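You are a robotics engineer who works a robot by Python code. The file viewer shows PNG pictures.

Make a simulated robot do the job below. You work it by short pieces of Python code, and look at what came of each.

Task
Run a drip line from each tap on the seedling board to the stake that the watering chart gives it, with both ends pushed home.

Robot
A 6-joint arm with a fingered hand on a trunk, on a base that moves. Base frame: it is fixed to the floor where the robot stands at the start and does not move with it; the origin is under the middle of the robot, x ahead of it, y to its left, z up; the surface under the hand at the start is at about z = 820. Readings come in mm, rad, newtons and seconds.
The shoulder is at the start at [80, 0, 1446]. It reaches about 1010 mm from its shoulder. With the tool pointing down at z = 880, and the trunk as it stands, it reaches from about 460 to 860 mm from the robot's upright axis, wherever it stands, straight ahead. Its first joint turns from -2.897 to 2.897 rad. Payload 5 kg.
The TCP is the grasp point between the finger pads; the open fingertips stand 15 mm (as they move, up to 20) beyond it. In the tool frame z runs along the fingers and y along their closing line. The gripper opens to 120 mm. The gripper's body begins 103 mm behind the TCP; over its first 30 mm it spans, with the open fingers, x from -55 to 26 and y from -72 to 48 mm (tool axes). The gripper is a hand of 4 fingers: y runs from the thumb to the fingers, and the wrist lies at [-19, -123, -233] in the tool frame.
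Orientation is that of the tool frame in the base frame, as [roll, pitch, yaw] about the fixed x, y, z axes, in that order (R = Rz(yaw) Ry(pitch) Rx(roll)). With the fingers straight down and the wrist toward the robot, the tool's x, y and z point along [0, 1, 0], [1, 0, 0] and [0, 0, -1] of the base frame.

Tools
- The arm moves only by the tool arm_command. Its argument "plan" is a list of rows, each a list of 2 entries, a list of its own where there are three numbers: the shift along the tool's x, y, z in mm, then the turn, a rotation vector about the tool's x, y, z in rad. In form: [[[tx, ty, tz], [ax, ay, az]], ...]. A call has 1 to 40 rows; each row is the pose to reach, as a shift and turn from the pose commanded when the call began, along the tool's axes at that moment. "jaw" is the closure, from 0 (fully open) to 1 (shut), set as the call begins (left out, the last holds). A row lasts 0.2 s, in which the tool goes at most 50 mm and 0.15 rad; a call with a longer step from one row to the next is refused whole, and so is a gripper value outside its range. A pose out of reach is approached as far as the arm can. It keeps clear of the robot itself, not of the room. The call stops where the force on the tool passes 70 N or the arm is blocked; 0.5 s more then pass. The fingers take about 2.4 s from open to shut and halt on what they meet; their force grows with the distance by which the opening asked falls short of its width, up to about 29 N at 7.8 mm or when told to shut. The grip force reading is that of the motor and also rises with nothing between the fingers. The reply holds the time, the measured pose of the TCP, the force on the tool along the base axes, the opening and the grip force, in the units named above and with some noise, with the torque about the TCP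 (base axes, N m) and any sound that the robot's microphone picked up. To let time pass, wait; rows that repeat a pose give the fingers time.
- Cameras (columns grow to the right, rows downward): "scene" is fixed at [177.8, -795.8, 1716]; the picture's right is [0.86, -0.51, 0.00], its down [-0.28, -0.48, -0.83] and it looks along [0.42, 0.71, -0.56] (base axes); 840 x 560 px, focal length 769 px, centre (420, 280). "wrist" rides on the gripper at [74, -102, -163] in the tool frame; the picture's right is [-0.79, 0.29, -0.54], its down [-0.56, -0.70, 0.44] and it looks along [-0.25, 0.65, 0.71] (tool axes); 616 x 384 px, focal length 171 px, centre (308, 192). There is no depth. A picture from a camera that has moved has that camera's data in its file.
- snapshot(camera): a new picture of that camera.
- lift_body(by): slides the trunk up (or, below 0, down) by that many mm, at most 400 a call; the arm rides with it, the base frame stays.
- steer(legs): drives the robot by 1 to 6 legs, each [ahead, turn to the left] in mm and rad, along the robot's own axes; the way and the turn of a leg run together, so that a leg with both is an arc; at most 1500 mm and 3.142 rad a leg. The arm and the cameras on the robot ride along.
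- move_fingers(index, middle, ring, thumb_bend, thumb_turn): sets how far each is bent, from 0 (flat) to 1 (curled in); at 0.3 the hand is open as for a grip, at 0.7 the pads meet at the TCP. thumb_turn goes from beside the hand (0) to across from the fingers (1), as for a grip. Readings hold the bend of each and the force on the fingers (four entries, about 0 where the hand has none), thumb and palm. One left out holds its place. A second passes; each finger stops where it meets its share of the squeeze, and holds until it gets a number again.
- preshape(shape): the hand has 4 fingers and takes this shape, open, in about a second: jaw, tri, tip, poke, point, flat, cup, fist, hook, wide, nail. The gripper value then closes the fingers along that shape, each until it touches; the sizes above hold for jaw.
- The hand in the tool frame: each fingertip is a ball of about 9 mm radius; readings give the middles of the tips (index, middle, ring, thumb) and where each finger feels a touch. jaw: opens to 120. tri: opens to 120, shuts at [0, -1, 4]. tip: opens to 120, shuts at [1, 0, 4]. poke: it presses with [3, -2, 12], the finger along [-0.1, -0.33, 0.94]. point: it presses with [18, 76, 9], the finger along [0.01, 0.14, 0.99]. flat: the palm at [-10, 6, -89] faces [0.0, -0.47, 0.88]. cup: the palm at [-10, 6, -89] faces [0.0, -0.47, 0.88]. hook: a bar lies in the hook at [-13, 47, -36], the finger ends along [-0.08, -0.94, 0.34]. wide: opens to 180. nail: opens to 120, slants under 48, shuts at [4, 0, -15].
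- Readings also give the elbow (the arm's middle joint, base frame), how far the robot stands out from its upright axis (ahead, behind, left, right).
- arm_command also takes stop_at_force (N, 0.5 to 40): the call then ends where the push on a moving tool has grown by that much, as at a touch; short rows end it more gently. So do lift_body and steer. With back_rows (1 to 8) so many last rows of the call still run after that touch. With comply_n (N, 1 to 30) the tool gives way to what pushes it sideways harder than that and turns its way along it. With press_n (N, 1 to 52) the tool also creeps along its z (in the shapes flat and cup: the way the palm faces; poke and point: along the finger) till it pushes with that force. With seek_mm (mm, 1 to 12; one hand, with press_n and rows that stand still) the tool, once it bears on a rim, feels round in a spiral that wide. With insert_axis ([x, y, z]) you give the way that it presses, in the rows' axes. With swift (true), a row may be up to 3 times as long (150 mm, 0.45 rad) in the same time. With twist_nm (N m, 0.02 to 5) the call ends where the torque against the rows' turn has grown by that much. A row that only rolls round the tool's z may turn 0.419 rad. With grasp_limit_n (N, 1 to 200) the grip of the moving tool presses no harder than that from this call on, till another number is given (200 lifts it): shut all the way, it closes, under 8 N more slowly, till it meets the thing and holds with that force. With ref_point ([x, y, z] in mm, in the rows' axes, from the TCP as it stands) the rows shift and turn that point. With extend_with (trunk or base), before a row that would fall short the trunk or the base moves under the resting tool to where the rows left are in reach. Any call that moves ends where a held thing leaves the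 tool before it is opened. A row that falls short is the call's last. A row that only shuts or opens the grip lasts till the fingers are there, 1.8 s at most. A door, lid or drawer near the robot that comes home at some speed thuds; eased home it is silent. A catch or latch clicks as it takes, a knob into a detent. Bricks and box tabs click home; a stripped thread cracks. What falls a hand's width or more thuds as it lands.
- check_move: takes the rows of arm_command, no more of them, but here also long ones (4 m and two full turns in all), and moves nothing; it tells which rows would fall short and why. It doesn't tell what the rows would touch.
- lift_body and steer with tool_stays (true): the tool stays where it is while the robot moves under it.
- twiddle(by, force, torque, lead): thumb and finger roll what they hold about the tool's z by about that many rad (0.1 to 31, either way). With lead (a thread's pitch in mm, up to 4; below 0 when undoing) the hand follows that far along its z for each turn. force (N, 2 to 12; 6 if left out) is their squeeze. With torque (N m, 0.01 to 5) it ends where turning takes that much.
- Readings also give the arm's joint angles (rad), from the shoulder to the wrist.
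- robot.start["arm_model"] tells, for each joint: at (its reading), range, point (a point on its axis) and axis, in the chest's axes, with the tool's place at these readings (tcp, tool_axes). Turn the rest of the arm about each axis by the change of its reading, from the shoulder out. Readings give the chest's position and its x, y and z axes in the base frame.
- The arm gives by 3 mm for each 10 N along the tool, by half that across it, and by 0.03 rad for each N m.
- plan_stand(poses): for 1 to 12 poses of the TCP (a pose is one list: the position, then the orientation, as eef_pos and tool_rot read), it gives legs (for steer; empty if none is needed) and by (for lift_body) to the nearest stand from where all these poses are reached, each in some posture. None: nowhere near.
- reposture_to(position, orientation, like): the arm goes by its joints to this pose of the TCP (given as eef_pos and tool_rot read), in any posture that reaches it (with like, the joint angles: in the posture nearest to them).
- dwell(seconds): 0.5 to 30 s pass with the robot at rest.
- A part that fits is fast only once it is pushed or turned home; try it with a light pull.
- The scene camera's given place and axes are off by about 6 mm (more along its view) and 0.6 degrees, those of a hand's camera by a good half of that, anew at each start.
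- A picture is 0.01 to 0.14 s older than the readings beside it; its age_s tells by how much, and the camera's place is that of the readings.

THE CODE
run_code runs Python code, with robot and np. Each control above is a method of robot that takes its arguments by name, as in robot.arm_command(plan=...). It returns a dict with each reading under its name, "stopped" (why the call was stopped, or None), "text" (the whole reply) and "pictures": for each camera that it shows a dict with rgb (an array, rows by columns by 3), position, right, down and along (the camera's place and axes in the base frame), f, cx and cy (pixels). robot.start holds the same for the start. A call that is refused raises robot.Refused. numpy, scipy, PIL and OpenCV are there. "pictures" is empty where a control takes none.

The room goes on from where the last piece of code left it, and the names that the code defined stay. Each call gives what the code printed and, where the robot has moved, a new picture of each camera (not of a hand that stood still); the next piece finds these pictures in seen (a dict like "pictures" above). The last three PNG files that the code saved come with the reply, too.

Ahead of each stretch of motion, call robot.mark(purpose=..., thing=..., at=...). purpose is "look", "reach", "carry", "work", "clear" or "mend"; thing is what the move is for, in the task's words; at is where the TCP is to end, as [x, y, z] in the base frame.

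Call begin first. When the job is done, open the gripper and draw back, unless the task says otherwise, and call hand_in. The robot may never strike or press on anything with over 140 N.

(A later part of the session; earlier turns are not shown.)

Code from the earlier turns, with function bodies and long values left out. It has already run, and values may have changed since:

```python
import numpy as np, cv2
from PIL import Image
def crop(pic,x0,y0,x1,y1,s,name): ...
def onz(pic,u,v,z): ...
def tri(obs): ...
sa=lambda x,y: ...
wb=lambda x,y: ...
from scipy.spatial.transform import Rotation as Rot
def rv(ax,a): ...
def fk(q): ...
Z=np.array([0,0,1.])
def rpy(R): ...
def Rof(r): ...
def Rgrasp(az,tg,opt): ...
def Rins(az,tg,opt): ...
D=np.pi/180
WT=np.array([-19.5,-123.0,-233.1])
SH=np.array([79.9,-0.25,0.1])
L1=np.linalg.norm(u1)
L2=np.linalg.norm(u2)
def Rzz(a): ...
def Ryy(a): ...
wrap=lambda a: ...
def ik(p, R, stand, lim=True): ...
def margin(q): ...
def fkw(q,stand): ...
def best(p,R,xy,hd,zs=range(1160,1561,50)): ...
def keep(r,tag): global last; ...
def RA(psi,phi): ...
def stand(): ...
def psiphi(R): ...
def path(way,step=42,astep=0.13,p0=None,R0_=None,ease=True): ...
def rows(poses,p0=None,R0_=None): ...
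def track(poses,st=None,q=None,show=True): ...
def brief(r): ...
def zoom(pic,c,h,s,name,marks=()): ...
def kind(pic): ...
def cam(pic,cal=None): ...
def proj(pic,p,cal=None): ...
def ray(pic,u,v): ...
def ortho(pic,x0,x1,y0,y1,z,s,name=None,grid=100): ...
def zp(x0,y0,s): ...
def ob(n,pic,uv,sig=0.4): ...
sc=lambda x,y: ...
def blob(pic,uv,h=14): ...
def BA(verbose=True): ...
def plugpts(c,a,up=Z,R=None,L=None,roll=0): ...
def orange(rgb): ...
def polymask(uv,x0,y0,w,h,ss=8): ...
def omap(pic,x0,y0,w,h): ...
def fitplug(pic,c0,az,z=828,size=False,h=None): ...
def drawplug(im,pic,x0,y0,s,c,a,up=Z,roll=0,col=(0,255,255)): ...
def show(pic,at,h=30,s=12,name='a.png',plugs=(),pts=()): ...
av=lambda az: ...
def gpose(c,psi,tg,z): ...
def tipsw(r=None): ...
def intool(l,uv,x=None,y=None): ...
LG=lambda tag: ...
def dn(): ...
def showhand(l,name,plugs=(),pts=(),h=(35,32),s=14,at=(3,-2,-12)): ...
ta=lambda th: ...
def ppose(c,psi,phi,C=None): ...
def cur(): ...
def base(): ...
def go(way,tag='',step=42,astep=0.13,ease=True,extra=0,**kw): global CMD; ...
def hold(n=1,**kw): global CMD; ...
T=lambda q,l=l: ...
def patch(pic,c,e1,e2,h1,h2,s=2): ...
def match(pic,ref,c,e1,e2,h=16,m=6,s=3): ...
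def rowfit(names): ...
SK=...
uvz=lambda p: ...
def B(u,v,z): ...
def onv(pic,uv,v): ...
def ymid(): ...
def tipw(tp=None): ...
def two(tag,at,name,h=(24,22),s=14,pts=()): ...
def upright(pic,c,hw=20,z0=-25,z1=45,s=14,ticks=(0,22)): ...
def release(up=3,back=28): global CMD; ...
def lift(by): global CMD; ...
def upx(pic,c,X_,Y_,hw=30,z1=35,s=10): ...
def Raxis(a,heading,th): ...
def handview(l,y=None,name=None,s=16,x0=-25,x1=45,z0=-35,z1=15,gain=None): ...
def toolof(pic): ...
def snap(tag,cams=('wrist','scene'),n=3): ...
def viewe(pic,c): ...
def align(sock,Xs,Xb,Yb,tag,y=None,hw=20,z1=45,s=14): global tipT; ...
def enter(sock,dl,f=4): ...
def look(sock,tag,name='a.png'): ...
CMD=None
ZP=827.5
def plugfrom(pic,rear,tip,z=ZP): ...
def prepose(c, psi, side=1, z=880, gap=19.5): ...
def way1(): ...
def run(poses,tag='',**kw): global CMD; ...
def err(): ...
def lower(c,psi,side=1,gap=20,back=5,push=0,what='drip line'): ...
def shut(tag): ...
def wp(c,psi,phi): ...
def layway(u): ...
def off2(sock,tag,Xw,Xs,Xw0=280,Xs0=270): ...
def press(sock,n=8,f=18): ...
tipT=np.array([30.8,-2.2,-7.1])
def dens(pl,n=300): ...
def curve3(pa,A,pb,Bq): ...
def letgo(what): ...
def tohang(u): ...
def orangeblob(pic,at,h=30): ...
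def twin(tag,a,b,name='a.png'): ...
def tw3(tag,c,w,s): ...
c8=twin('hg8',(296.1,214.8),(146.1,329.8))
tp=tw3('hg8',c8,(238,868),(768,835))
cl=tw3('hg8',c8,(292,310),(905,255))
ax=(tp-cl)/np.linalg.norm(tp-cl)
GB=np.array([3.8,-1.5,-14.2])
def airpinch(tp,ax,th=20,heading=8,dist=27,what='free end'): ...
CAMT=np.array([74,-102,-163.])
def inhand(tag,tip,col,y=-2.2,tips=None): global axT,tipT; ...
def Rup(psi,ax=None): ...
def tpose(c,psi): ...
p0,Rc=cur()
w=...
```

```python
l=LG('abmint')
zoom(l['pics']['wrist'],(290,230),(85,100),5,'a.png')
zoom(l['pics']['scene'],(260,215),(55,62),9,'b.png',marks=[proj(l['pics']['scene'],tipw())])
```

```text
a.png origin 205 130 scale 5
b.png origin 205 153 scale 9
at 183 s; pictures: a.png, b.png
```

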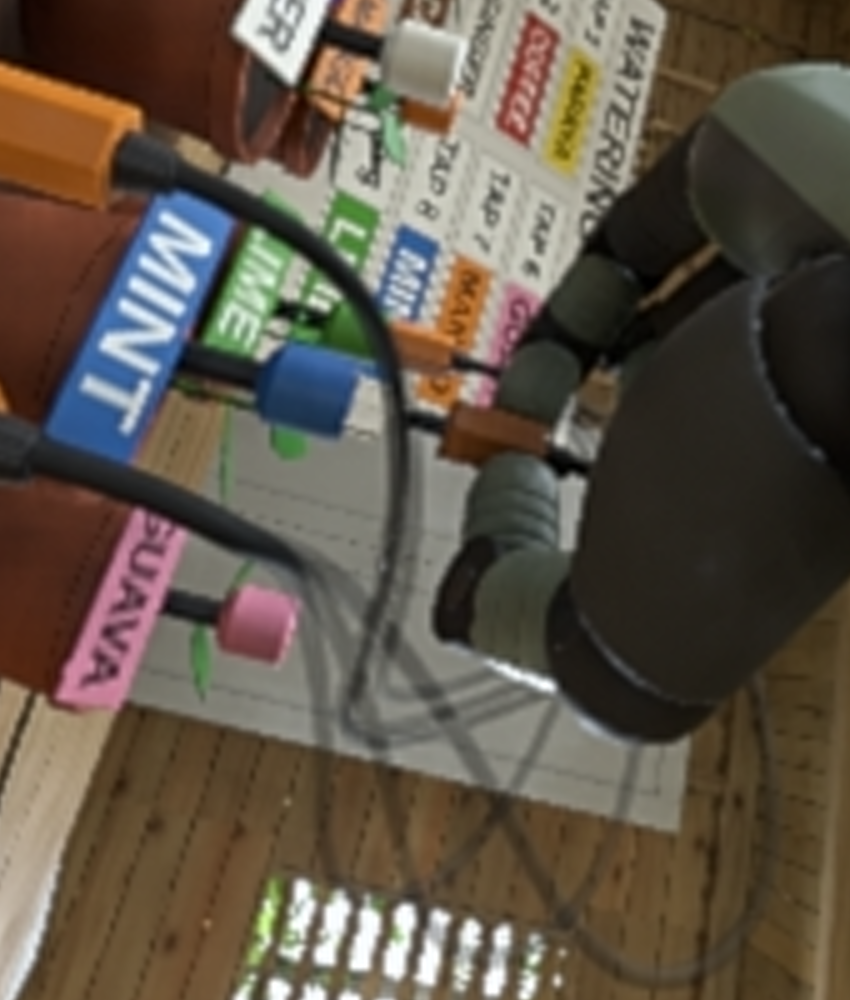

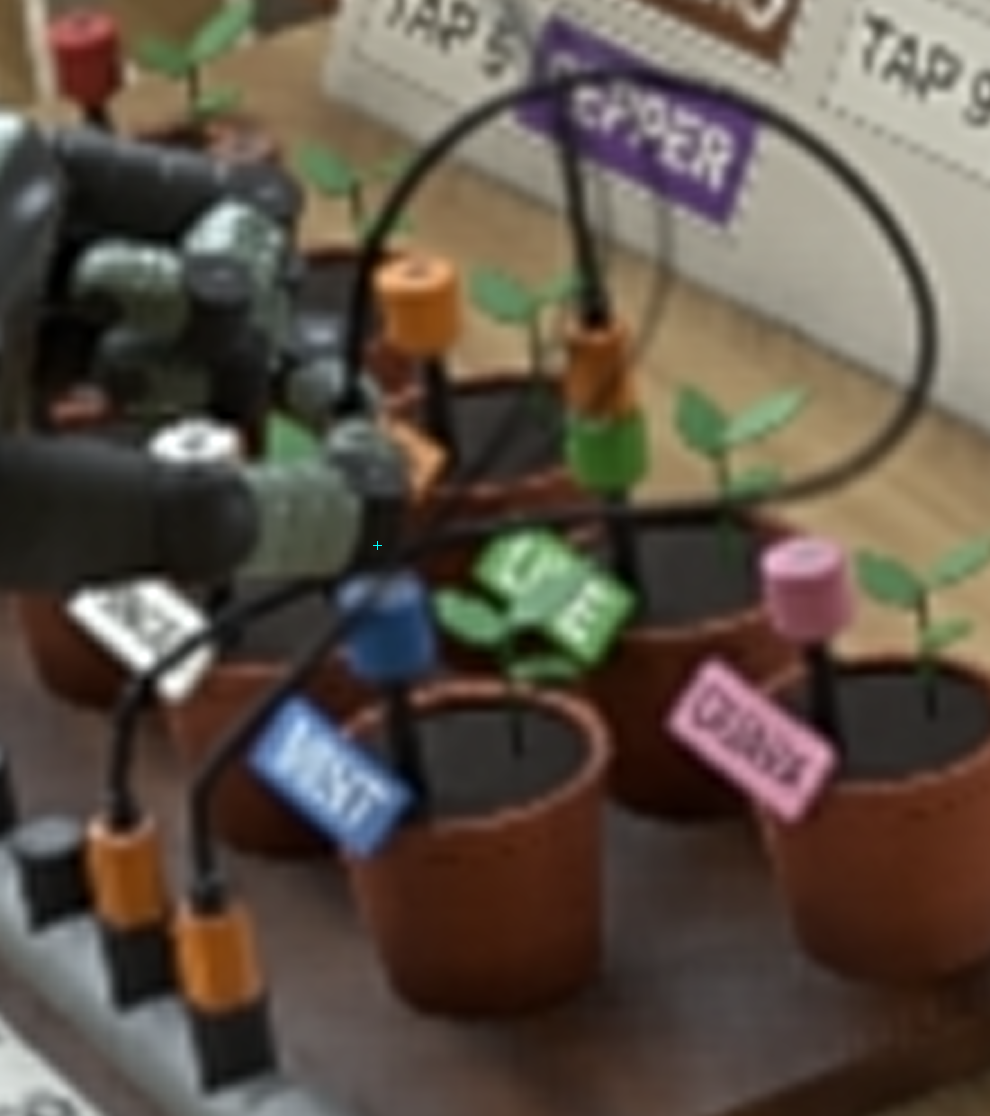

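```python
P=snap('abmint2',n=4);l=LG('abmint2')
def overlay(sock,tag,name='a.png',z0=-15,z1=65,s=12,hw=22):
    l=LG(tag);ims=[]
    for k in('wrist','scene'):
        pic=l['pics'][k];c=SK[sock];im=upright(pic,c,hw=hw,z0=z0,z1=z1,s=s,ticks=(0,));e,d=viewe(pic,c);o=cam(pic)[0]
        for t in (0,9,33,41,50):
            q=l['pos']+l['R']@(tipT-t*axT);q=o+(q-o)*((c-o)@d)/((q-o)@d)
            cv2.circle(im,(int(((q-c)@e+hw)*s),int((z1-(q-c)[2])*s)),4,(0,255,255),-1)
        ims.append(im)
    Image.fromarray(np.hstack(ims)).save(name)
overlay('mint','abmint2');print(tipw()-SK['mint'],cur()[1]@axT)
```

```text
[-0.4 -1.  12.7] [-0. -0. -1.]
at 183 s; pictures: a.png
```

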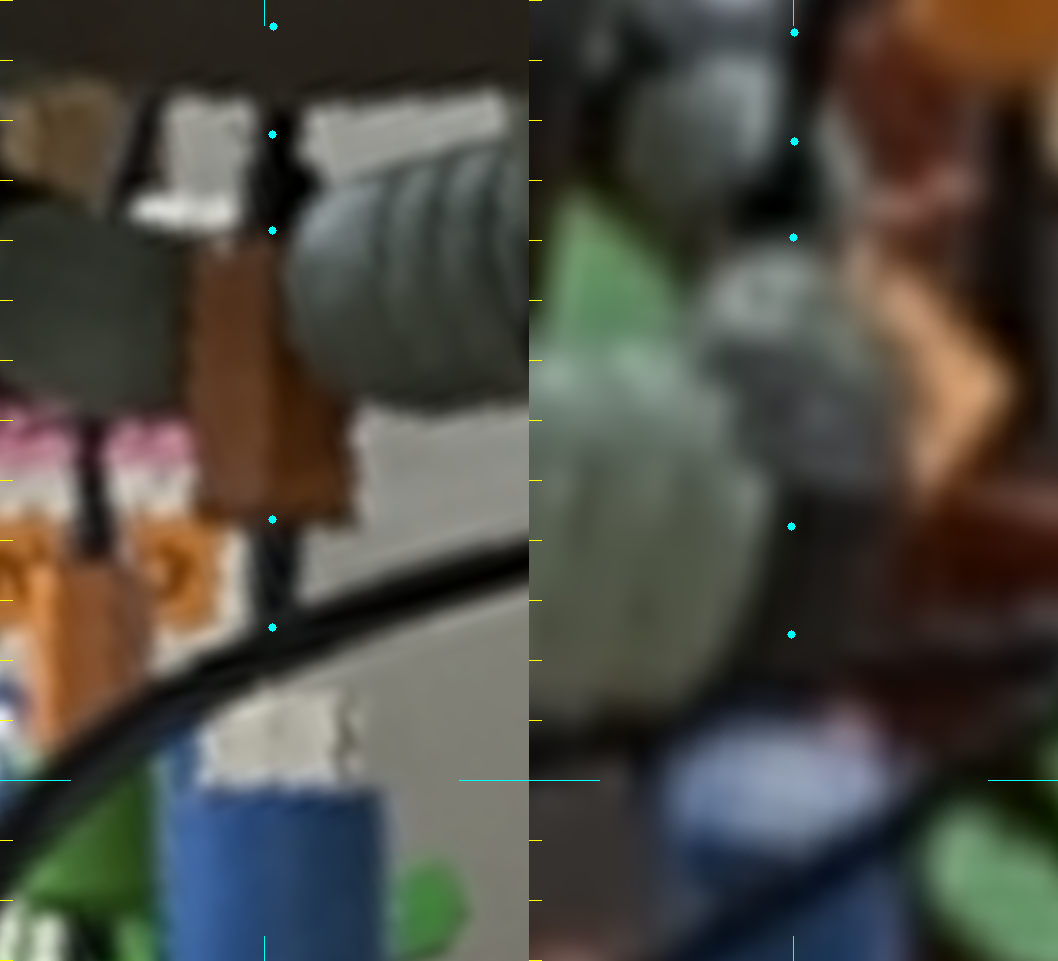

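```python
def seat(sock,h=(0,0),what=None,f=4):
    p0,Rc=base();h=np.array([h[0],h[1],0.]);dz=SK[sock][2]-tipw()[2]
    robot.mark(purpose='work',thing=what or 'drip line into '+sock,at=[float(v) for v in p0+h+(dz-9)*Z])
    go([(p0+h+Z*(dz+3),Rc),(p0+h+Z*(dz-8),Rc)],'',step=3,stop_at_force=f,ease=False)
    d=tipw()-SK[sock];print('tip rel',d);return d
d=seat('mint',(-0.3,0.1),'drip line into the mint stake')
if d[2]<0.3: press('mint')
look('mint','inmint')
```

```text
rows 7 margin 1.23 maxjump 0.03 elbow z 1010 wrist z 1036 end q [-1.08, 0.47, 0.0, 1.29, -1.0, -0.63, -0.26]
t 185.2 pos [575.4 594.8 968.4] psi,phi 171.9 -71.4 F [1.0, 0.3, -0.8] T [0.01, -0.07, -0.02] w 6.0 gf 28.8 ff [27.2, 0.0, 0.1, 0.0, 27.9, 0.0] stopped stopped in row 7: the force on the tool changed by as much as was asked; the commanded pose now lies on the row's line, as far along as the tool got
  tips [6.3, 10.5, -13.8] [2.2, -14.7, -17.4] q [-1.079, 0.466, 0.0, 1.314, -0.963, -0.642, -0.302] chest z 1356.5
  | touch: [[5.3, 4.9, -15.6], -, -, [4.4, -7.7, -16.2]]
  | joints allow a turn about the tool's z of: [1.047, -1.745]
  | stopped in row 7: the force on the tool changed by as much as was asked; the commanded pose now lies on the row's line, as far along as the tool got
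tip rel [ 0.4 -1.1 -1.8]
t 187.0 pos [573.6 595.7 959.5] psi,phi 172.2 -71.7 F [2.0, 0.5, 16.3] T [0.03, 0.2, -0.01] w 6.1 gf 28.6 ff [25.6, 0.1, 0.1, 0.1, 27.8, 0.1] stopped None
  tips [5.3, 11.2, -14.2] [0.3, -13.7, -18.5] q [-1.079, 0.468, 0.0, 1.279, -1.014, -0.616, -0.239] chest z 1355.9
  | mean force: [1.19, 0.51, 10.3]
  | touch: [[3.9, 5.9, -14.9], -, -, [2.3, -8.7, -16.2]]
  | joints allow a turn about the tool's z of: [1.047, -1.745]
  | heard: snap
tip rel [ -0.2  -1.2 -10.8] SNAP
at 187 s; pictures: scene, wrist, a.png
```

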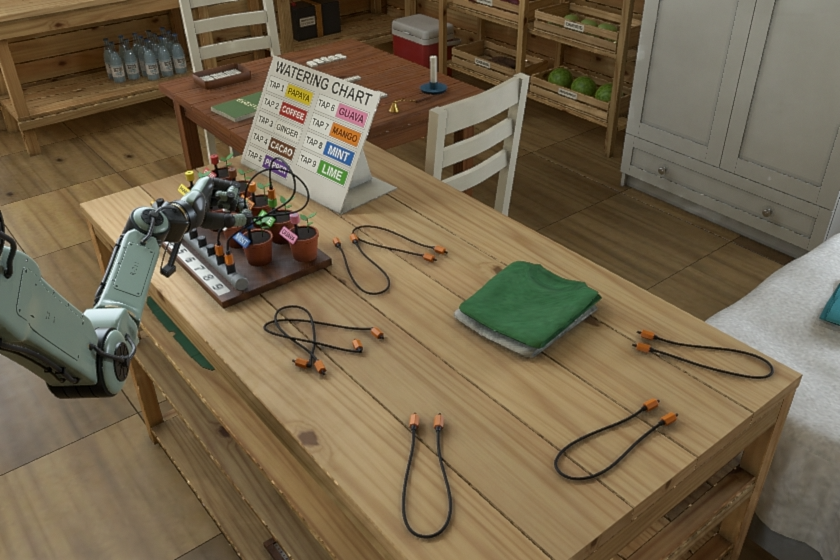

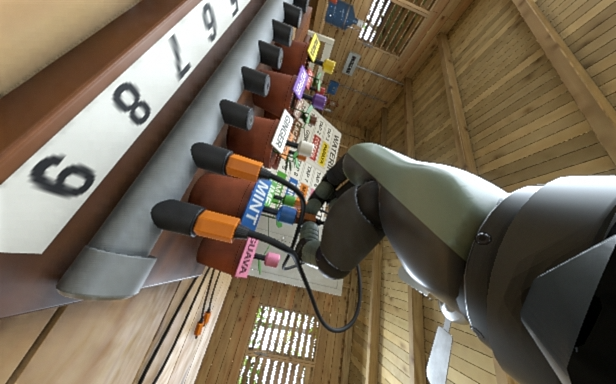

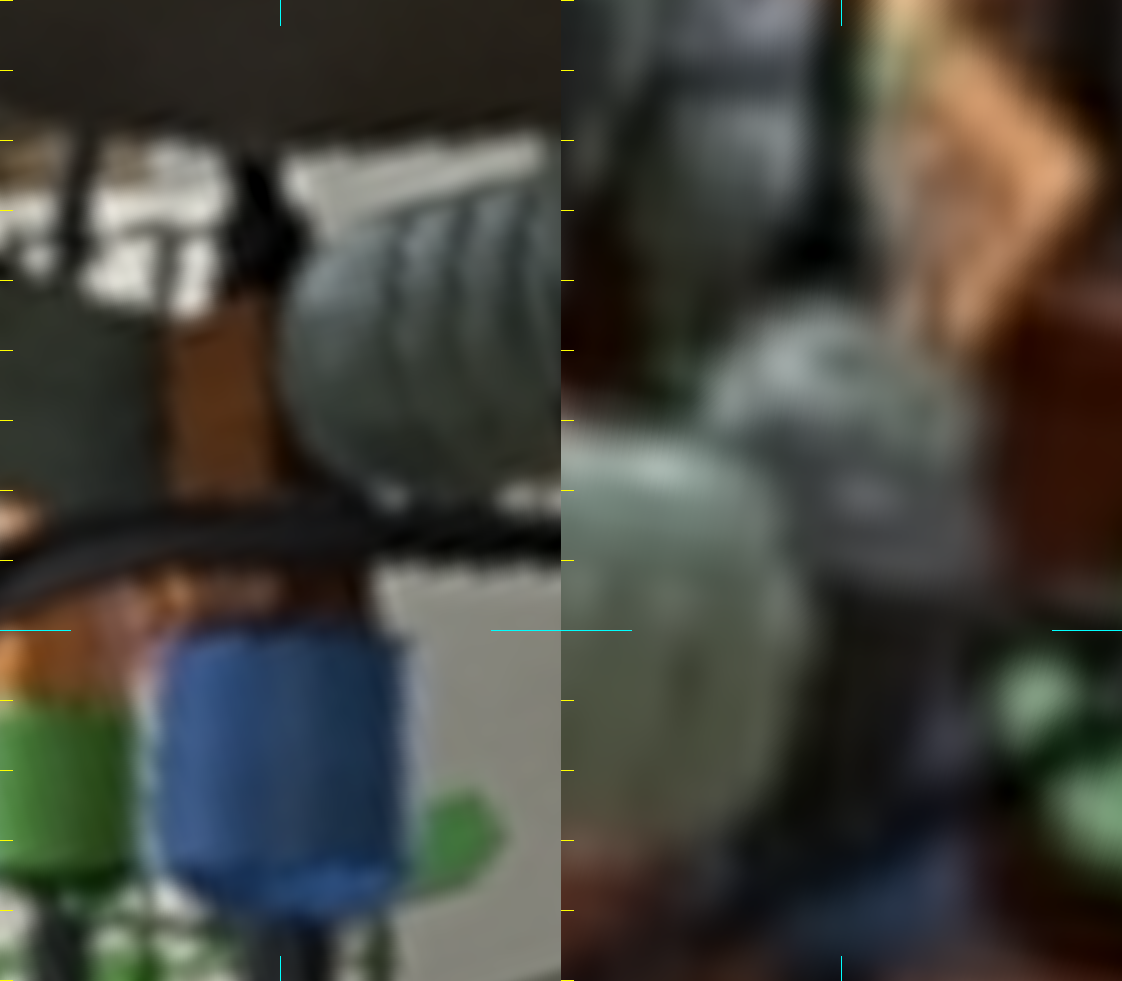

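```python
S=snap('sc2',cams=('scene',),n=6)['scene']
ortho(S,780,1300,-380,140,ZP,2.2,'a.png',grid=50)
show(S,[985,-175,ZP],(34,26),14,'b.png');show(S,[1098,-22,ZP],(34,26),14,'c.png')
print(L1,L2,SH,WT)
```

```text
b.png origin 627 381 scale 14
c.png origin 612 311 scale 14
408.9353249598279 342.0960391469039 [79.9 -0.2  0.1] [ -19.5 -123.  -233.1]
at 187 s; pictures: a.png, b.png, c.png
```

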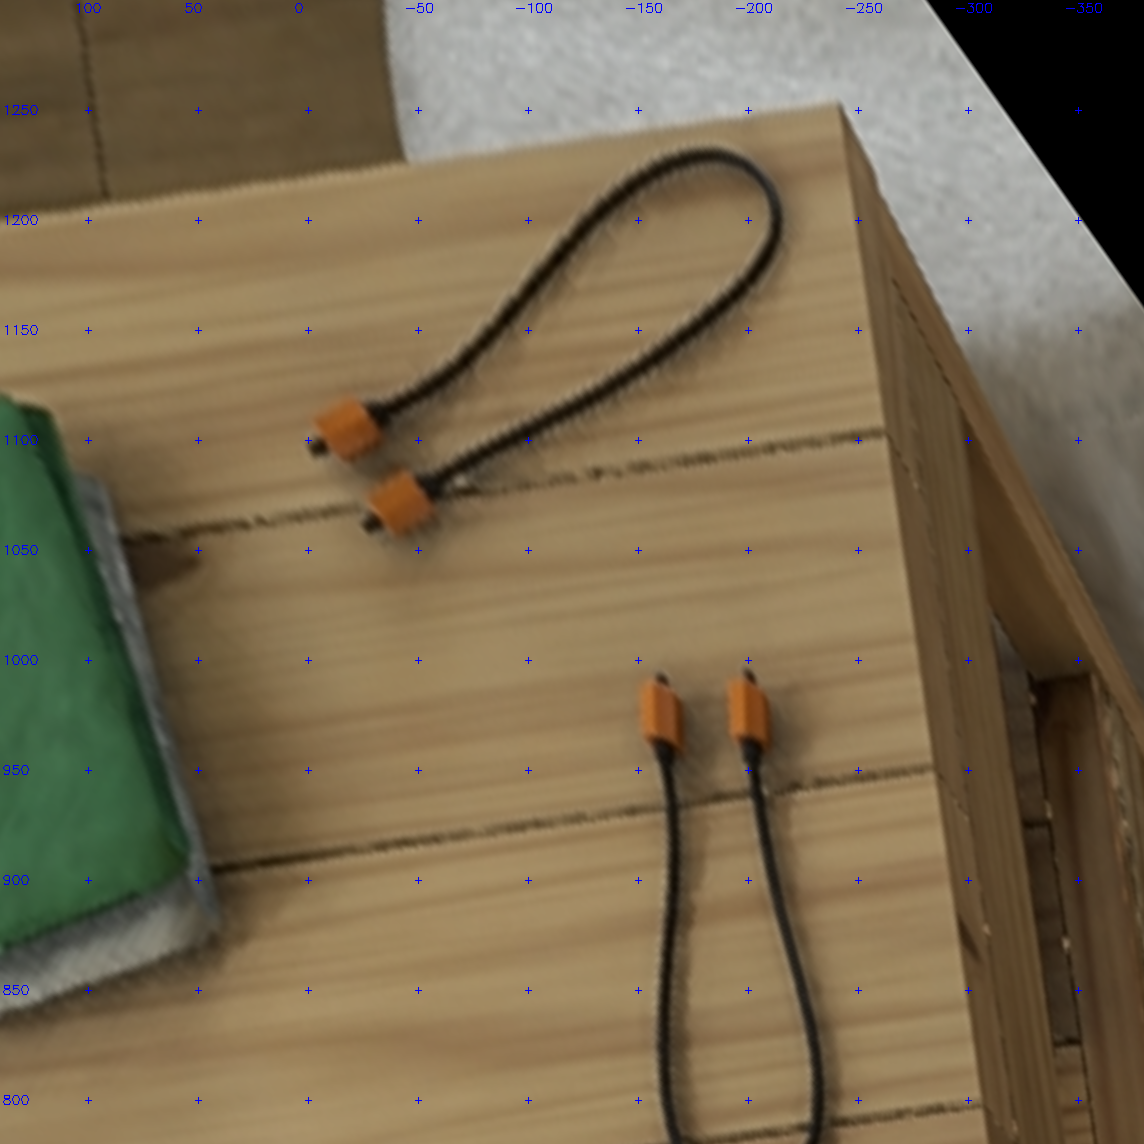

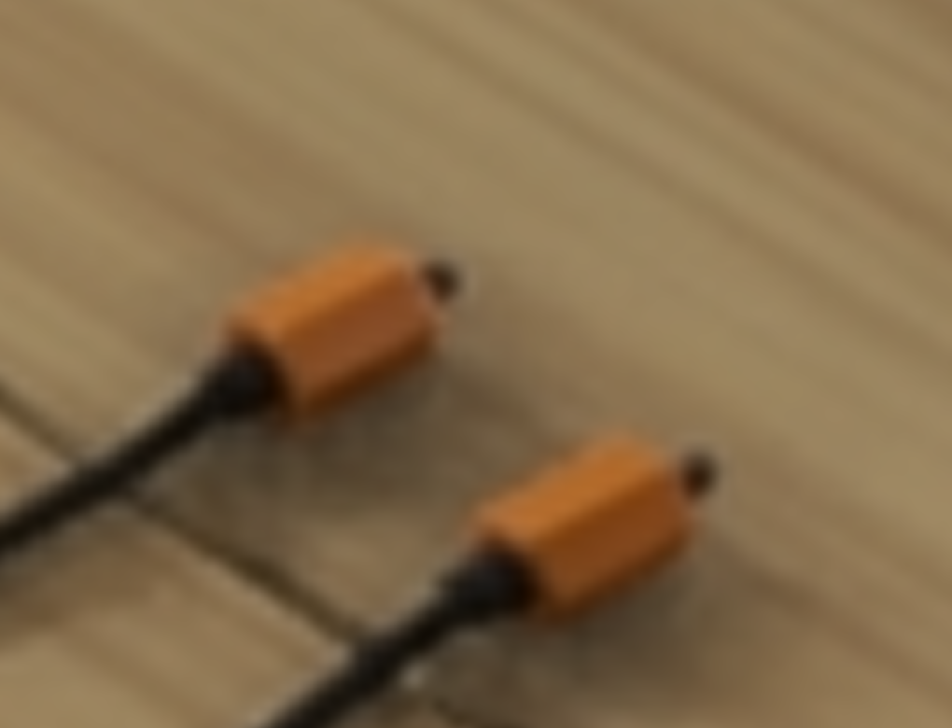

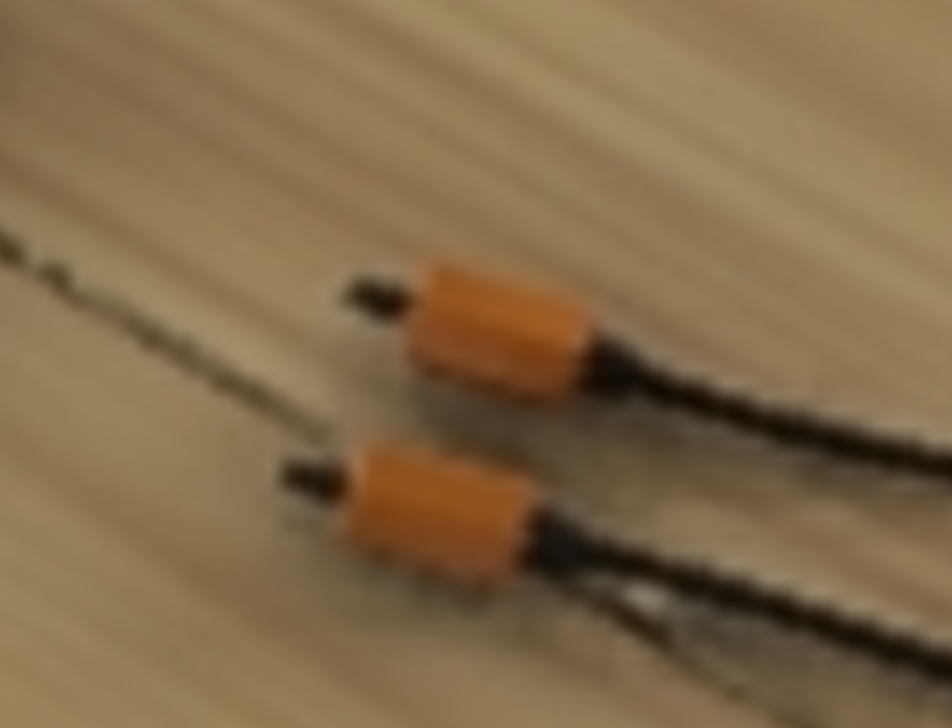

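```python
f=zp(627,381,14);B1,azB1=plugfrom(S,f(258,372),f(445,275));B2,azB2=plugfrom(S,f(505,575),f(705,468))
f=zp(612,311,14);A2,azA2=plugfrom(S,f(533,535),f(278,472));A1,azA1=plugfrom(S,f(590,360),f(342,290))
ims=[cv2.resize((255*(LG(t)['pics']['wrist']['rgb'][290:384,40:300]/255.)**0.6).astype(np.uint8),None,fx=4,fy=4,interpolation=cv2.INTER_CUBIC) for t in('pre8','lf8','dn8')]
Image.fromarray(np.vstack(ims)).save('a.png')
def P6(p,R): return [float(v) for v in p]+[float(v) for v in rpy(R)]
for ph in(0,-15,-30):
    p,R=gpose(A2,123,ph,831)
    try: print(ph,robot.plan_stand(poses=[P6(p,R)])['text'])
    except Exception as e: print(e)
print(robot.start['stands out'])
```

```text
centre [ 972.3 -161.1  827.5] az 1.5 len 31.1
centre [ 973.4 -200.9  827.5] az 1.4 len 32.9
centre [1071.2  -42.5  827.5] az 125.2 len 33.0
centre [1104.8  -18.7  827.5] az 121.3 len 33.3
0 legs: [[0.0, -0.785], [954.6, 0.0], [0.0, 0.785]]
by: -200.0
-15 legs: [[0.0, -0.733], [1009.0, 0.0], [0.0, 0.733]]
by: -300.0
-30 legs: [[0.0, -0.785], [212.1, 0.0], [0.0, 0.785]]
by: -300.0
[583.0, 296.0, 610.0, 338.0]
at 187 s; pictures: scene, wrist, a.png
```

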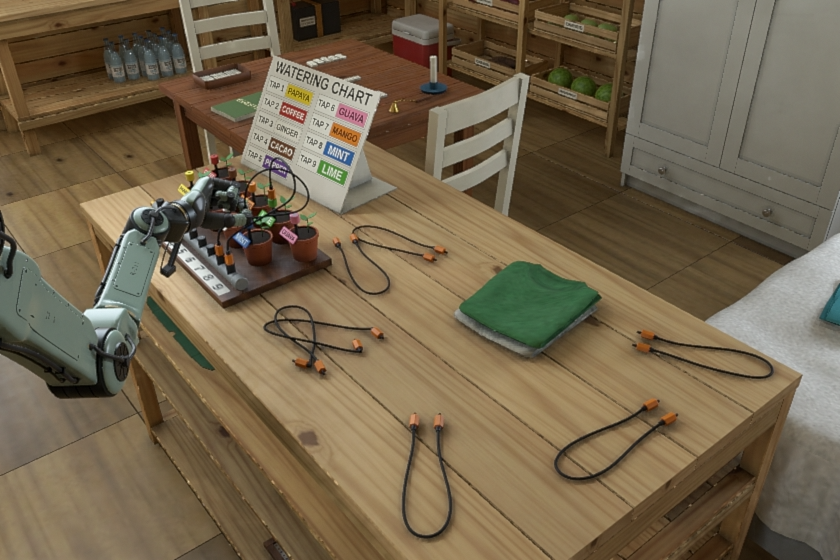

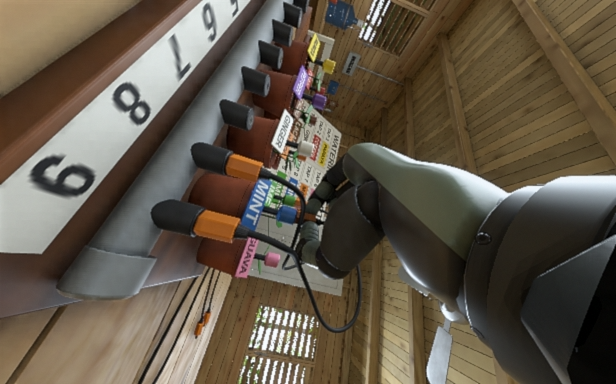

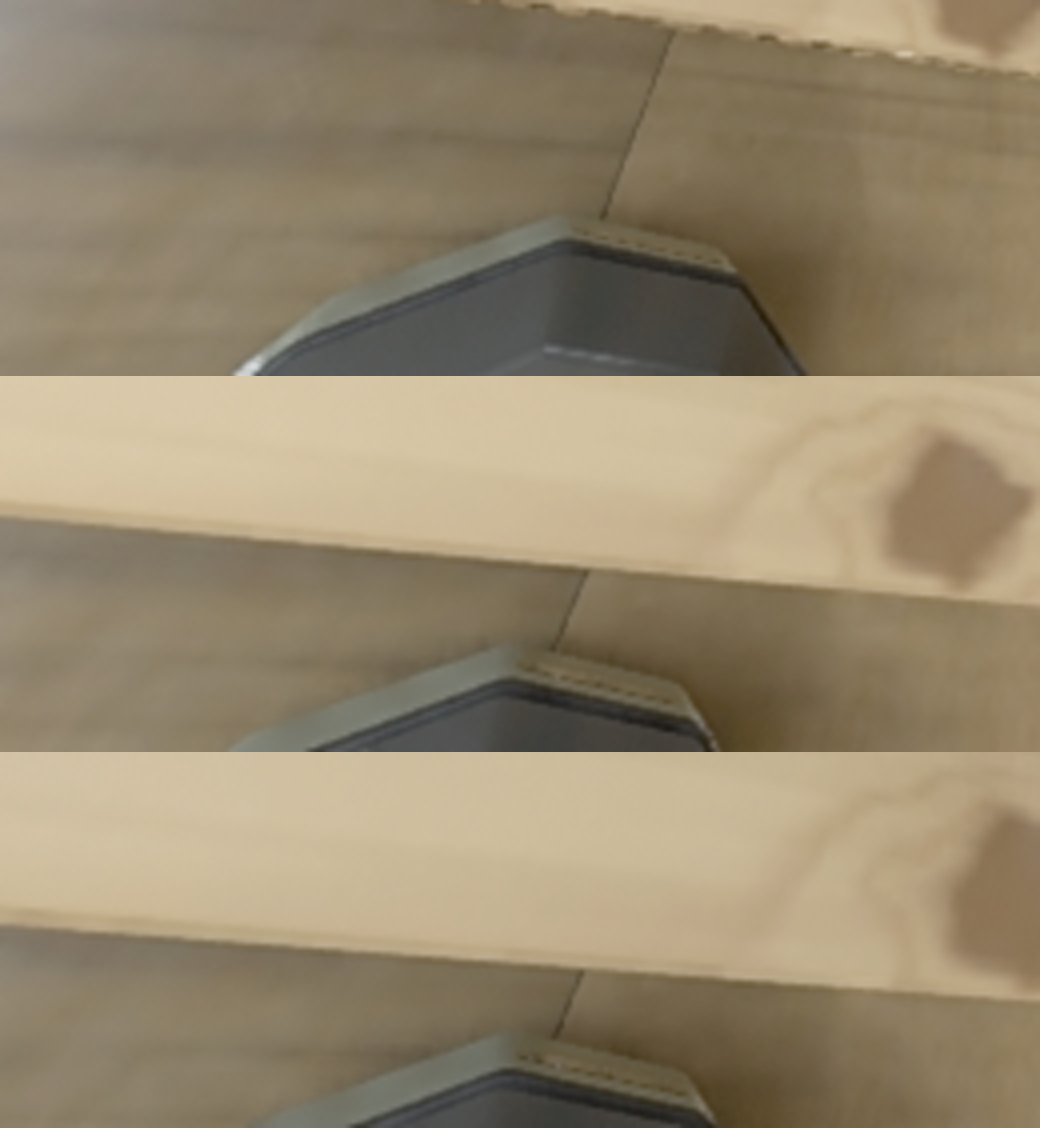

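```python
Wa=LG('pre8')['pics']['wrist'];Wb=LG('dn8')['pics']['wrist'];f=zp(40,290,4)
for a,b in [((565,217),(510,281)),((720,248),(688,320))]:
    print(tri([(Wa,*f(*a)),(Wb,*f(*b))]))
for a in [(235,375),(330,302),(565,217),(720,248),(805,375)]:
    print([onz(Wa,*f(*a),z) for z in (100,200,300)])
for bx in (90,110,125):
  for cz in (1150,1200,1250,1300):
    st=(bx,0,0,cz);out=[]
    for nm,c,psi,phi in [('B',B1,1.5,20),('B',B1,1.5,30),('A',A2,125,-25),('A',A2,125,-35),('A',A2,125,-45)]:
        p,R=gpose(c,psi,phi,831);s=[q for q in ik(p,R,st) if q[5]<0]
        out.append('%s%d:%s'%(nm,phi,'q4 %.2f m %.2f ez %.0f'%(s[0][3],margin(s[0]),fkw(s[0],st)[2][3][2]) if s else '-'))
    print(st,out)
```

```text
(array([289.8,  77.5,  87.6]), [array([-0.6, -0.5]), array([0.6, 0.7])])
(array([286. , -81.7,  52.4]), [array([-0.3, -0.1]), array([0.3, 0.2])])
[array([173.9, 233.6, 100. ]), array([199.8, 228.1, 200. ]), array([225.7, 222.7, 300. ])]
[array([216.6, 206. , 100. ]), array([237.9, 203.5, 200. ]), array([259.3, 201. , 300. ])]
[array([290.5,  76. , 100. ]), array([304. ,  87.2, 200. ]), array([317.6,  98.4, 300. ])]
[array([292.3, -70.4, 100. ]), array([305.7, -43.7, 200. ]), array([319., -17., 300.])]
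[array([ 219.3, -197.9,  100. ]), array([ 240.4, -157.8,  200. ]), array([ 261.5, -117.6,  300. ])]
(90, 0, 0, 1150) ['B20:q4 0.83 m 0.54 ez 970', 'B30:q4 1.05 m 0.61 ez 923', 'A-25:-', 'A-35:-', 'A-45:q4 0.60 m 0.56 ez 998']
(90, 0, 0, 1200) ['B20:q4 0.74 m 0.63 ez 1011', 'B30:q4 0.96 m 0.71 ez 962', 'A-25:-', 'A-35:-', 'A-45:q4 0.36 m 0.33 ez 1064']
(90, 0, 0, 1250) ['B20:q4 0.58 m 0.54 ez 1064', 'B30:q4 0.84 m 0.81 ez 1008', 'A-25:-', 'A-35:-', 'A-45:-']
(90, 0, 0, 1300) ['B20:-', 'B30:q4 0.65 m 0.62 ez 1065', 'A-25:-', 'A-35:-', 'A-45:-']
(110, 0, 0, 1150) ['B20:q4 0.99 m 0.47 ez 943', 'B30:q4 1.17 m 0.56 ez 903', 'A-25:q4 0.29 m 0.25 ez 1075', 'A-35:q4 0.66 m 0.63 ez 997', 'A-45:q4 0.81 m 0.78 ez 960']
(110, 0, 0, 1200) ['B20:q4 0.91 m 0.56 ez 981', 'B30:q4 1.09 m 0.66 ez 941', 'A-25:-', 'A-35:q4 0.52 m 0.48 ez 1047', 'A-45:q4 0.69 m 0.66 ez 1006']
(110, 0, 0, 1250) ['B20:q4 0.79 m 0.67 ez 1026', 'B30:q4 0.99 m 0.76 ez 984', 'A-25:-', 'A-35:-', 'A-45:q4 0.47 m 0.43 ez 1069']
(110, 0, 0, 1300) ['B20:q4 0.60 m 0.57 ez 1083', 'B30:q4 0.84 m 0.80 ez 1034', 'A-25:-', 'A-35:-', 'A-45:-']
(125, 0, 0, 1150) ['B20:q4 1.09 m 0.43 ez 926', 'B30:q4 1.25 m 0.53 ez 890', 'A-25:q4 0.61 m 0.58 ez 1014', 'A-35:q4 0.82 m 0.78 ez 970', 'A-45:q4 0.93 m 0.90 ez 939']
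(125, 0, 0, 1200) ['B20:q4 1.02 m 0.52 ez 963', 'B30:q4 1.18 m 0.62 ez 927', 'A-25:q4 0.46 m 0.43 ez 1065', 'A-35:q4 0.71 m 0.68 ez 1013', 'A-45:q4 0.83 m 0.80 ez 981']
(125, 0, 0, 1250) ['B20:q4 0.91 m 0.62 ez 1006', 'B30:q4 1.08 m 0.73 ez 969', 'A-25:-', 'A-35:q4 0.53 m 0.50 ez 1069', 'A-45:q4 0.68 m 0.64 ez 1032']
(125, 0, 0, 1300) ['B20:q4 0.76 m 0.73 ez 1056', 'B30:q4 0.95 m 0.84 ez 1017', 'A-25:-', 'A-35:-', 'A-45:q4 0.35 m 0.32 ez 1113']
at 187 s; pictures: none, as the robot has not moved
```

```python
def armclear(Q,st):
    m=1e9;wh=None
    for q in Q:
        pts=fkw(q,st)[2]
        for a,b,r in((pts[1],pts[3],65),(pts[3],pts[5],55)):
            for t in np.linspace(0,1,8):
                p=a+(b-a)*t;u,v,z=uvz(p)
                dt=np.hypot(max(-127-v,0),max(z-819.5,0))-r
                db=np.linalg.norm([max(-400-u,u-60,0),max(-15-v,v-220,0),max(z-975,0)])-r
                if min(dt,db)<m: m=min(dt,db);wh=(u,v,z)
    return m,np.round(wh)
def sim(way,st,start=None,q=None,step=46,astep=0.14,show=True):
    p0,R0_=start or cur();ps=path(way,step,astep,p0,R0_);t=track(ps,st,q,show)
    if t and show: print('   clearance %.0f'%armclear(t['Q'],st)[0],armclear(t['Q'],st)[1])
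    return t
def run(poses,tag='',**kw):
    global CMD
    p0,Rb=base();t=track(poses)
    assert t and t['margin']>0.0 and armclear(t['Q'],stand())[0]>15,'path not ok'
    r=robot.arm_command(plan=rows(poses,p0,Rb),**kw);keep(r,tag);brief(r)
    CMD=None if (r['stopped'] or 'press_n' in kw or 'comply_n' in kw) else poses[-1]
    if CMD is not None: print('  err',cur()[0]-CMD[0],np.round(Rot.from_matrix(CMD[1].T@cur()[1]).as_rotvec()/D,1))
    return r
def go(way,tag='',step=42,astep=0.13,ease=True,extra=0,**kw):
    p0,Rb=base();poses=path(way,step,astep,p0,Rb,ease=ease);poses+=[poses[-1]]*extra
    return run(poses,tag,**kw)
def prepose(c,psi,side=1,z=880,gap=20,phi=0):
    R=RA(psi,phi);tp=np.array([0.5,47.5,4.4] if side>0 else [0.5,-48.6,4.4])
    g=np.array([c[0],c[1],z])+R[:,1]*side*gap-av(psi)*2
    return g-R@tp,R
def wayout():
    p0,Rc=cur()
    return [(p0-Rc[:,2]*32+3*Z,Rc),ppose(B(-55,-70,1010),170,-70),ppose(B(20,-140,1045),160,-62),ppose([520,330,1040],115,-30),ppose([640,50,1045],45,12),ppose([690,-60,1055],15,25)]
w=wayout();t=sim(w,stand())
S2=(120,0,0,1200)
st=(w[-1][0]+[120,0,-156],w[-1][1]);pp,Rp=prepose(B1,1.5,1,875,phi=20)
t2=sim([(pp+[-30,10,15],Rp),(pp,Rp)],S2,st,t['q'])
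pg,Rg=gpose(B1-[5,0,0],1.5,20,831);c0=B1
wB=[(pg+35*Z,Rg),wp(c0+[-30,0,120],15,10),wp(c0+[-130,40,260],60,-30),wp([720,30,1190],110,-65),wp([590,260,1230],150,-84),wp([460,460,1235],178,-88)]+layway(-90)
t3=sim(wB,S2,(pg,Rg),t2['q']);print(np.round(t3['Q'],2)[::3])
```

```text
rows 28 margin 0.00 maxjump 0.17 elbow z 986 wrist z 1042 end q [-0.06, 0.48, 0.0, 1.97, -0.57, -1.84, 1.18]
   clearance 125 [  29. -183. 1042.]
rows 5 margin 0.16 maxjump 0.22 elbow z 871 wrist z 1091 end q [0.02, 0.9, 0.0, 1.12, -0.63, -1.63, 1.48]
   clearance -13 [ 525. -128.  871.]
rows 46 margin -0.01 maxjump 0.20 elbow z 856 wrist z 953 end q [-1.49, 0.47, 0.0, 1.5, -1.28, -1.03, -0.47]
   clearance 58 [ 282. -142.  942.]
[[ 0.1  0.9  0.   1.1 -0.6 -1.5  1.5]
 [ 0.1  1.   0.   1.2 -0.6 -1.8  1. ]
 [ 0.1  1.1  0.   1.3 -0.6 -1.9  0.5]
 [ 0.   1.1  0.   1.4 -0.8 -2.   0. ]
 [-0.1  1.   0.   1.7 -0.9 -2.  -0.5]
 [-0.3  0.9  0.   2.  -0.9 -2.  -0.9]
 [-0.5  0.9  0.   2.3 -1.  -1.9 -1.3]
 [-0.8  0.8  0.   2.5 -1.  -1.8 -1.6]
 [-1.1  0.8  0.   2.5 -1.  -1.7 -1.6]
 [-1.3  0.7  0.   2.5 -0.9 -1.6 -1.6]
 [-1.6  0.8  0.   2.3 -0.9 -1.6 -1.5]
 [-1.8  0.7  0.   2.2 -1.  -1.5 -1.4]
 [-1.9  0.7  0.   1.9 -1.  -1.3 -1.1]
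 [-1.8  0.6  0.   1.7 -1.1 -1.1 -0.8]
 [-1.6  0.5  0.   1.6 -1.2 -1.1 -0.6]
 [-1.5  0.5  0.   1.5 -1.3 -1.  -0.5]]
at 187 s; pictures: none, as the robot has not moved
```

```python
def wayout():
    p0,Rc=cur()
    return [(p0-Rc[:,2]*32+3*Z,Rc),ppose(B(-55,-70,1010),170,-70),ppose(B(20,-130,1035),160,-64),ppose([540,340,1010],115,-35),ppose([680,60,975],50,8),ppose([760,-100,965],12,22)]
w=wayout();t=sim(w,stand())
S2=(120,0,0,1300)
st=(w[-1][0]+[120,0,-56],w[-1][1]);pp,Rp=prepose(B1,1.5,1,875,phi=22)
t2=sim([(pp,Rp)],S2,st,t['q'])
pg,Rg=gpose(B1-[5,0,0],1.5,22,831);c0=B1
wB=[(pg+35*Z,Rg),wp(c0+[-30,0,120],15,12),wp(c0+[-110,40,250],60,-32),wp([760,40,1180],110,-68),wp([620,290,1230],150,-86),wp([470,480,1235],178,-88)]+layway(-90)
t3=sim(wB,S2,(pg,Rg),t2['q']);print(np.round(t3['Q'],2)[::3])
for k in('mango','guava'):
    print(k,[np.round(q,2).tolist() for q in ik(*ppose(SK[k]+20*Z,171,-70,GB),S2)])
print([np.round(q,2).tolist() for q in ik(*ppose(B(-195,-156,700),188,-56,GB),S2)])
```

```text
rows 29 margin 0.17 maxjump 0.17 elbow z 984 wrist z 1042 end q [0.01, 0.54, 0.0, 1.57, -0.55, -1.58, 1.33]
   clearance 125 [  30. -182. 1042.]
rows 4 margin 0.44 maxjump 0.20 elbow z 979 wrist z 1088 end q [0.02, 0.8, 0.0, 1.01, -0.64, -1.43, 1.62]
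   clearance 94 [ 541. -119.  979.]
rows 47 margin 0.15 maxjump 0.22 elbow z 944 wrist z 953 end q [-1.49, 0.43, 0.0, 1.27, -1.45, -0.97, -0.16]
   clearance 86 [ 377. -176.  963.]
[[ 0.1  0.8  0.   0.9 -0.6 -1.3  1.7]
 [ 0.1  0.8  0.   1.2 -0.5 -1.6  1.1]
 [ 0.1  0.9  0.   1.3 -0.6 -1.8  0.6]
 [ 0.   0.9  0.   1.3 -0.7 -1.8  0.2]
 [-0.1  0.8  0.   1.6 -0.8 -1.8 -0.3]
 [-0.2  0.7  0.   1.9 -0.9 -1.8 -0.7]
 [-0.4  0.6  0.   2.1 -0.9 -1.7 -1. ]
 [-0.7  0.5  0.   2.3 -1.  -1.6 -1.2]
 [-1.   0.5  0.   2.4 -0.9 -1.5 -1.3]
 [-1.2  0.5  0.   2.4 -0.9 -1.4 -1.3]
 [-1.4  0.5  0.   2.3 -0.9 -1.4 -1.3]
 [-1.7  0.5  0.   2.2 -1.  -1.4 -1.2]
 [-1.9  0.5  0.   2.  -1.1 -1.3 -1. ]
 [-1.8  0.4  0.   1.7 -1.2 -1.  -0.7]
 [-1.7  0.5  0.   1.5 -1.3 -1.  -0.4]
 [-1.5  0.4  0.   1.3 -1.4 -1.  -0.2]]
mango [[-1.26, 0.94, 0.0, 0.65, -1.15, -0.8, -0.1]]
guava [[-1.11, 0.43, 0.0, 1.59, -0.73, -0.93, -0.68], [-1.11, 0.43, 0.0, 1.59, 2.41, 0.93, 2.46]]
[[-1.63, 0.63, 0.0, 0.58, -1.26, -0.7, 0.39], [-1.63, 0.63, 0.0, 0.58, 1.88, 0.7, -2.75]]
at 187 s; pictures: none, as the robot has not moved
```

```python
letgo('drip line in the mint stake')
w=wayout()
go(w[:2],step=42)
robot.mark(purpose='reach',thing='drip line for tap 7',at=[float(v) for v in pp])
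go(w[2:],jaw=0.35,step=48,astep=0.14)
def steer(legs,**kw):
    global CMD
    r=robot.steer(legs=legs,**kw);keep(r,'');brief(r);CMD=None;print(r['robot x, y, heading'],r['chest position'],r['stands out']);return r
steer([[120,0]])
lift(-56)
go([(pp,Rp)],step=40)
P=snap('pre7')
ortho(P['wrist'],900,1040,-250,-100,ZP,6,'a.png',grid=20)
show(P['scene'],B(-40,80,960),(70,60),8,'b.png')
```

```text
t 187.8 pos [574.7 596.4 961. ] psi,phi 172.1 -71.5 F [0.9, 0.4, 3.7] T [0.06, 0.03, 0.01] w 6.1 gf 29.0 ff [27.1, 0.1, 0.0, 0.1, 28.9, 0.1] stopped None
  tips [5.7, 10.9, -14.4] [0.8, -14.4, -17.8] q [-1.079, 0.466, 0.0, 1.293, -0.99, -0.628, -0.269] chest z 1354.4
  | mean force: [0.75, 0.48, 8.75]
  | touch: [[5.4, 5.6, -15.0], -, -, [3.0, -8.5, -16.6]]
  | joints allow a turn about the tool's z of: [1.047, -1.745]
t 189.6 pos [574.8 596.6 960.9] psi,phi 171.9 -71.5 F [-0.4, -0.9, -0.1] T [-0.04, -0.01, -0.01] w 29.5 gf 0.1 ff [0.0, 0.0, 0.1, 0.0, 0.1, 0.0] stopped None
  tips [4.9, 22.7, -15.4] [3.3, -26.3, -16.1] q [-1.079, 0.466, 0.0, 1.293, -0.988, -0.632, -0.272] chest z 1354.6
  | mean force: [0.28, -0.01, 0.59]
  | joints allow a turn about the tool's z of: [1.047, -1.745]
rows 5 margin 0.92 maxjump 0.14 elbow z 996 wrist z 1044 end q [-1.34, 0.42, 0.0, 1.6, -0.94, -1.09, -0.49]
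t 191.2 pos [ 428.2  594.9 1008.6] psi,phi 169.9 -70.2 F [-0.1, -0.5, 0.3] T [0.01, 0.01, 0.0] w 27.7 gf 0.0 ff [0.0, 0.1, 0.0, 0.1, 0.1, 0.0] stopped None
  tips [4.9, 22.7, -15.4] [3.1, -22.5, -16.0] q [-1.344, 0.415, 0.0, 1.588, -0.949, -1.087, -0.483] chest z 1354.6
  | joints allow a turn about the tool's z of: [1.571, -2.094]
  err [-0.  -0.1 -2.2] [ 0.1 -0.2 -0.1]
rows 25 margin 0.16 maxjump 0.15 elbow z 982 wrist z 1121 end q [0.01, 0.53, 0.0, 1.58, -0.55, -1.59, 1.32]
t 196.7 pos [ 757.2 -104.9  954.9] psi,phi 12.1 22.2 F [0.2, -0.4, 0.5] T [0.0, 0.02, 0.03] w 76.9 gf 0.1 ff [0.0, 0.0, 0.0, 0.0, 0.0, 0.0] stopped None
  tips [-0.4, 48.6, 5.4] [-0.2, -48.5, 4.4] q [0.012, 0.524, 0.0, 1.585, -0.546, -1.585, 1.321] chest z 1354.6
  | joints allow a turn about the tool's z of: [0.873, -4.189]
  err [-2.8 -2.2 -1.3] [ 0.2  0.2 -0. ]
t 198.6 pos [ 877.9 -105.1  955.4] psi,phi 11.6 22.1 F [-0.7, 0.3, -0.4] T [-0.02, -0.03, 0.02] w 76.9 gf 0.1 ff [0.0, 0.0, 0.0, 0.1, 0.0, 0.0] stopped None
  tips [-0.4, 48.6, 5.4] [-0.2, -48.5, 4.4] q [0.01, 0.527, 0.0, 1.58, -0.553, -1.587, 1.328] chest z 1356.2
[118.2, 0.6, 0.005] [118.2, 0.5, 1356.2] [781.0, 296.0, 338.0, 338.0]
t 199.8 pos [ 877.5 -106.   899.8] psi,phi 11.6 22.1 F [0.3, 0.0, 0.5] T [-0.03, 0.0, 0.0] w 76.9 gf 0.1 ff [0.1, 0.1, 0.0, 0.1, 0.0, 0.0] stopped None
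  tips [-0.4, 48.6, 5.4] [-0.2, -48.5, 4.4] q [0.01, 0.527, 0.0, 1.581, -0.553, -1.588, 1.326] chest z 1300.0
rows 4 margin 0.44 maxjump 0.21 elbow z 978 wrist z 1088 end q [0.02, 0.8, 0.0, 1.0, -0.64, -1.43, 1.62]
t 201.1 pos [ 966.4 -131.4  876.7] psi,phi 1.8 21.8 F [-0.5, 0.8, 0.5] T [-0.01, 0.02, 0.0] w 76.9 gf 0.0 ff [0.0, 0.1, 0.1, 0.1, 0.0, 0.1] stopped None
  tips [-0.4, 48.6, 5.4] [-0.2, -48.5, 4.4] q [0.017, 0.801, 0.0, 1.007, -0.634, -1.428, 1.618] chest z 1300.0
  | joints allow a turn about the tool's z of: [0.524, -2.793]
  err [-1.1  2.3 -2.2] [ 0.1 -0.2 -0.3]
b.png origin 181 150 scale 8
at 201 s; pictures: scene, wrist, a.png, b.png
```

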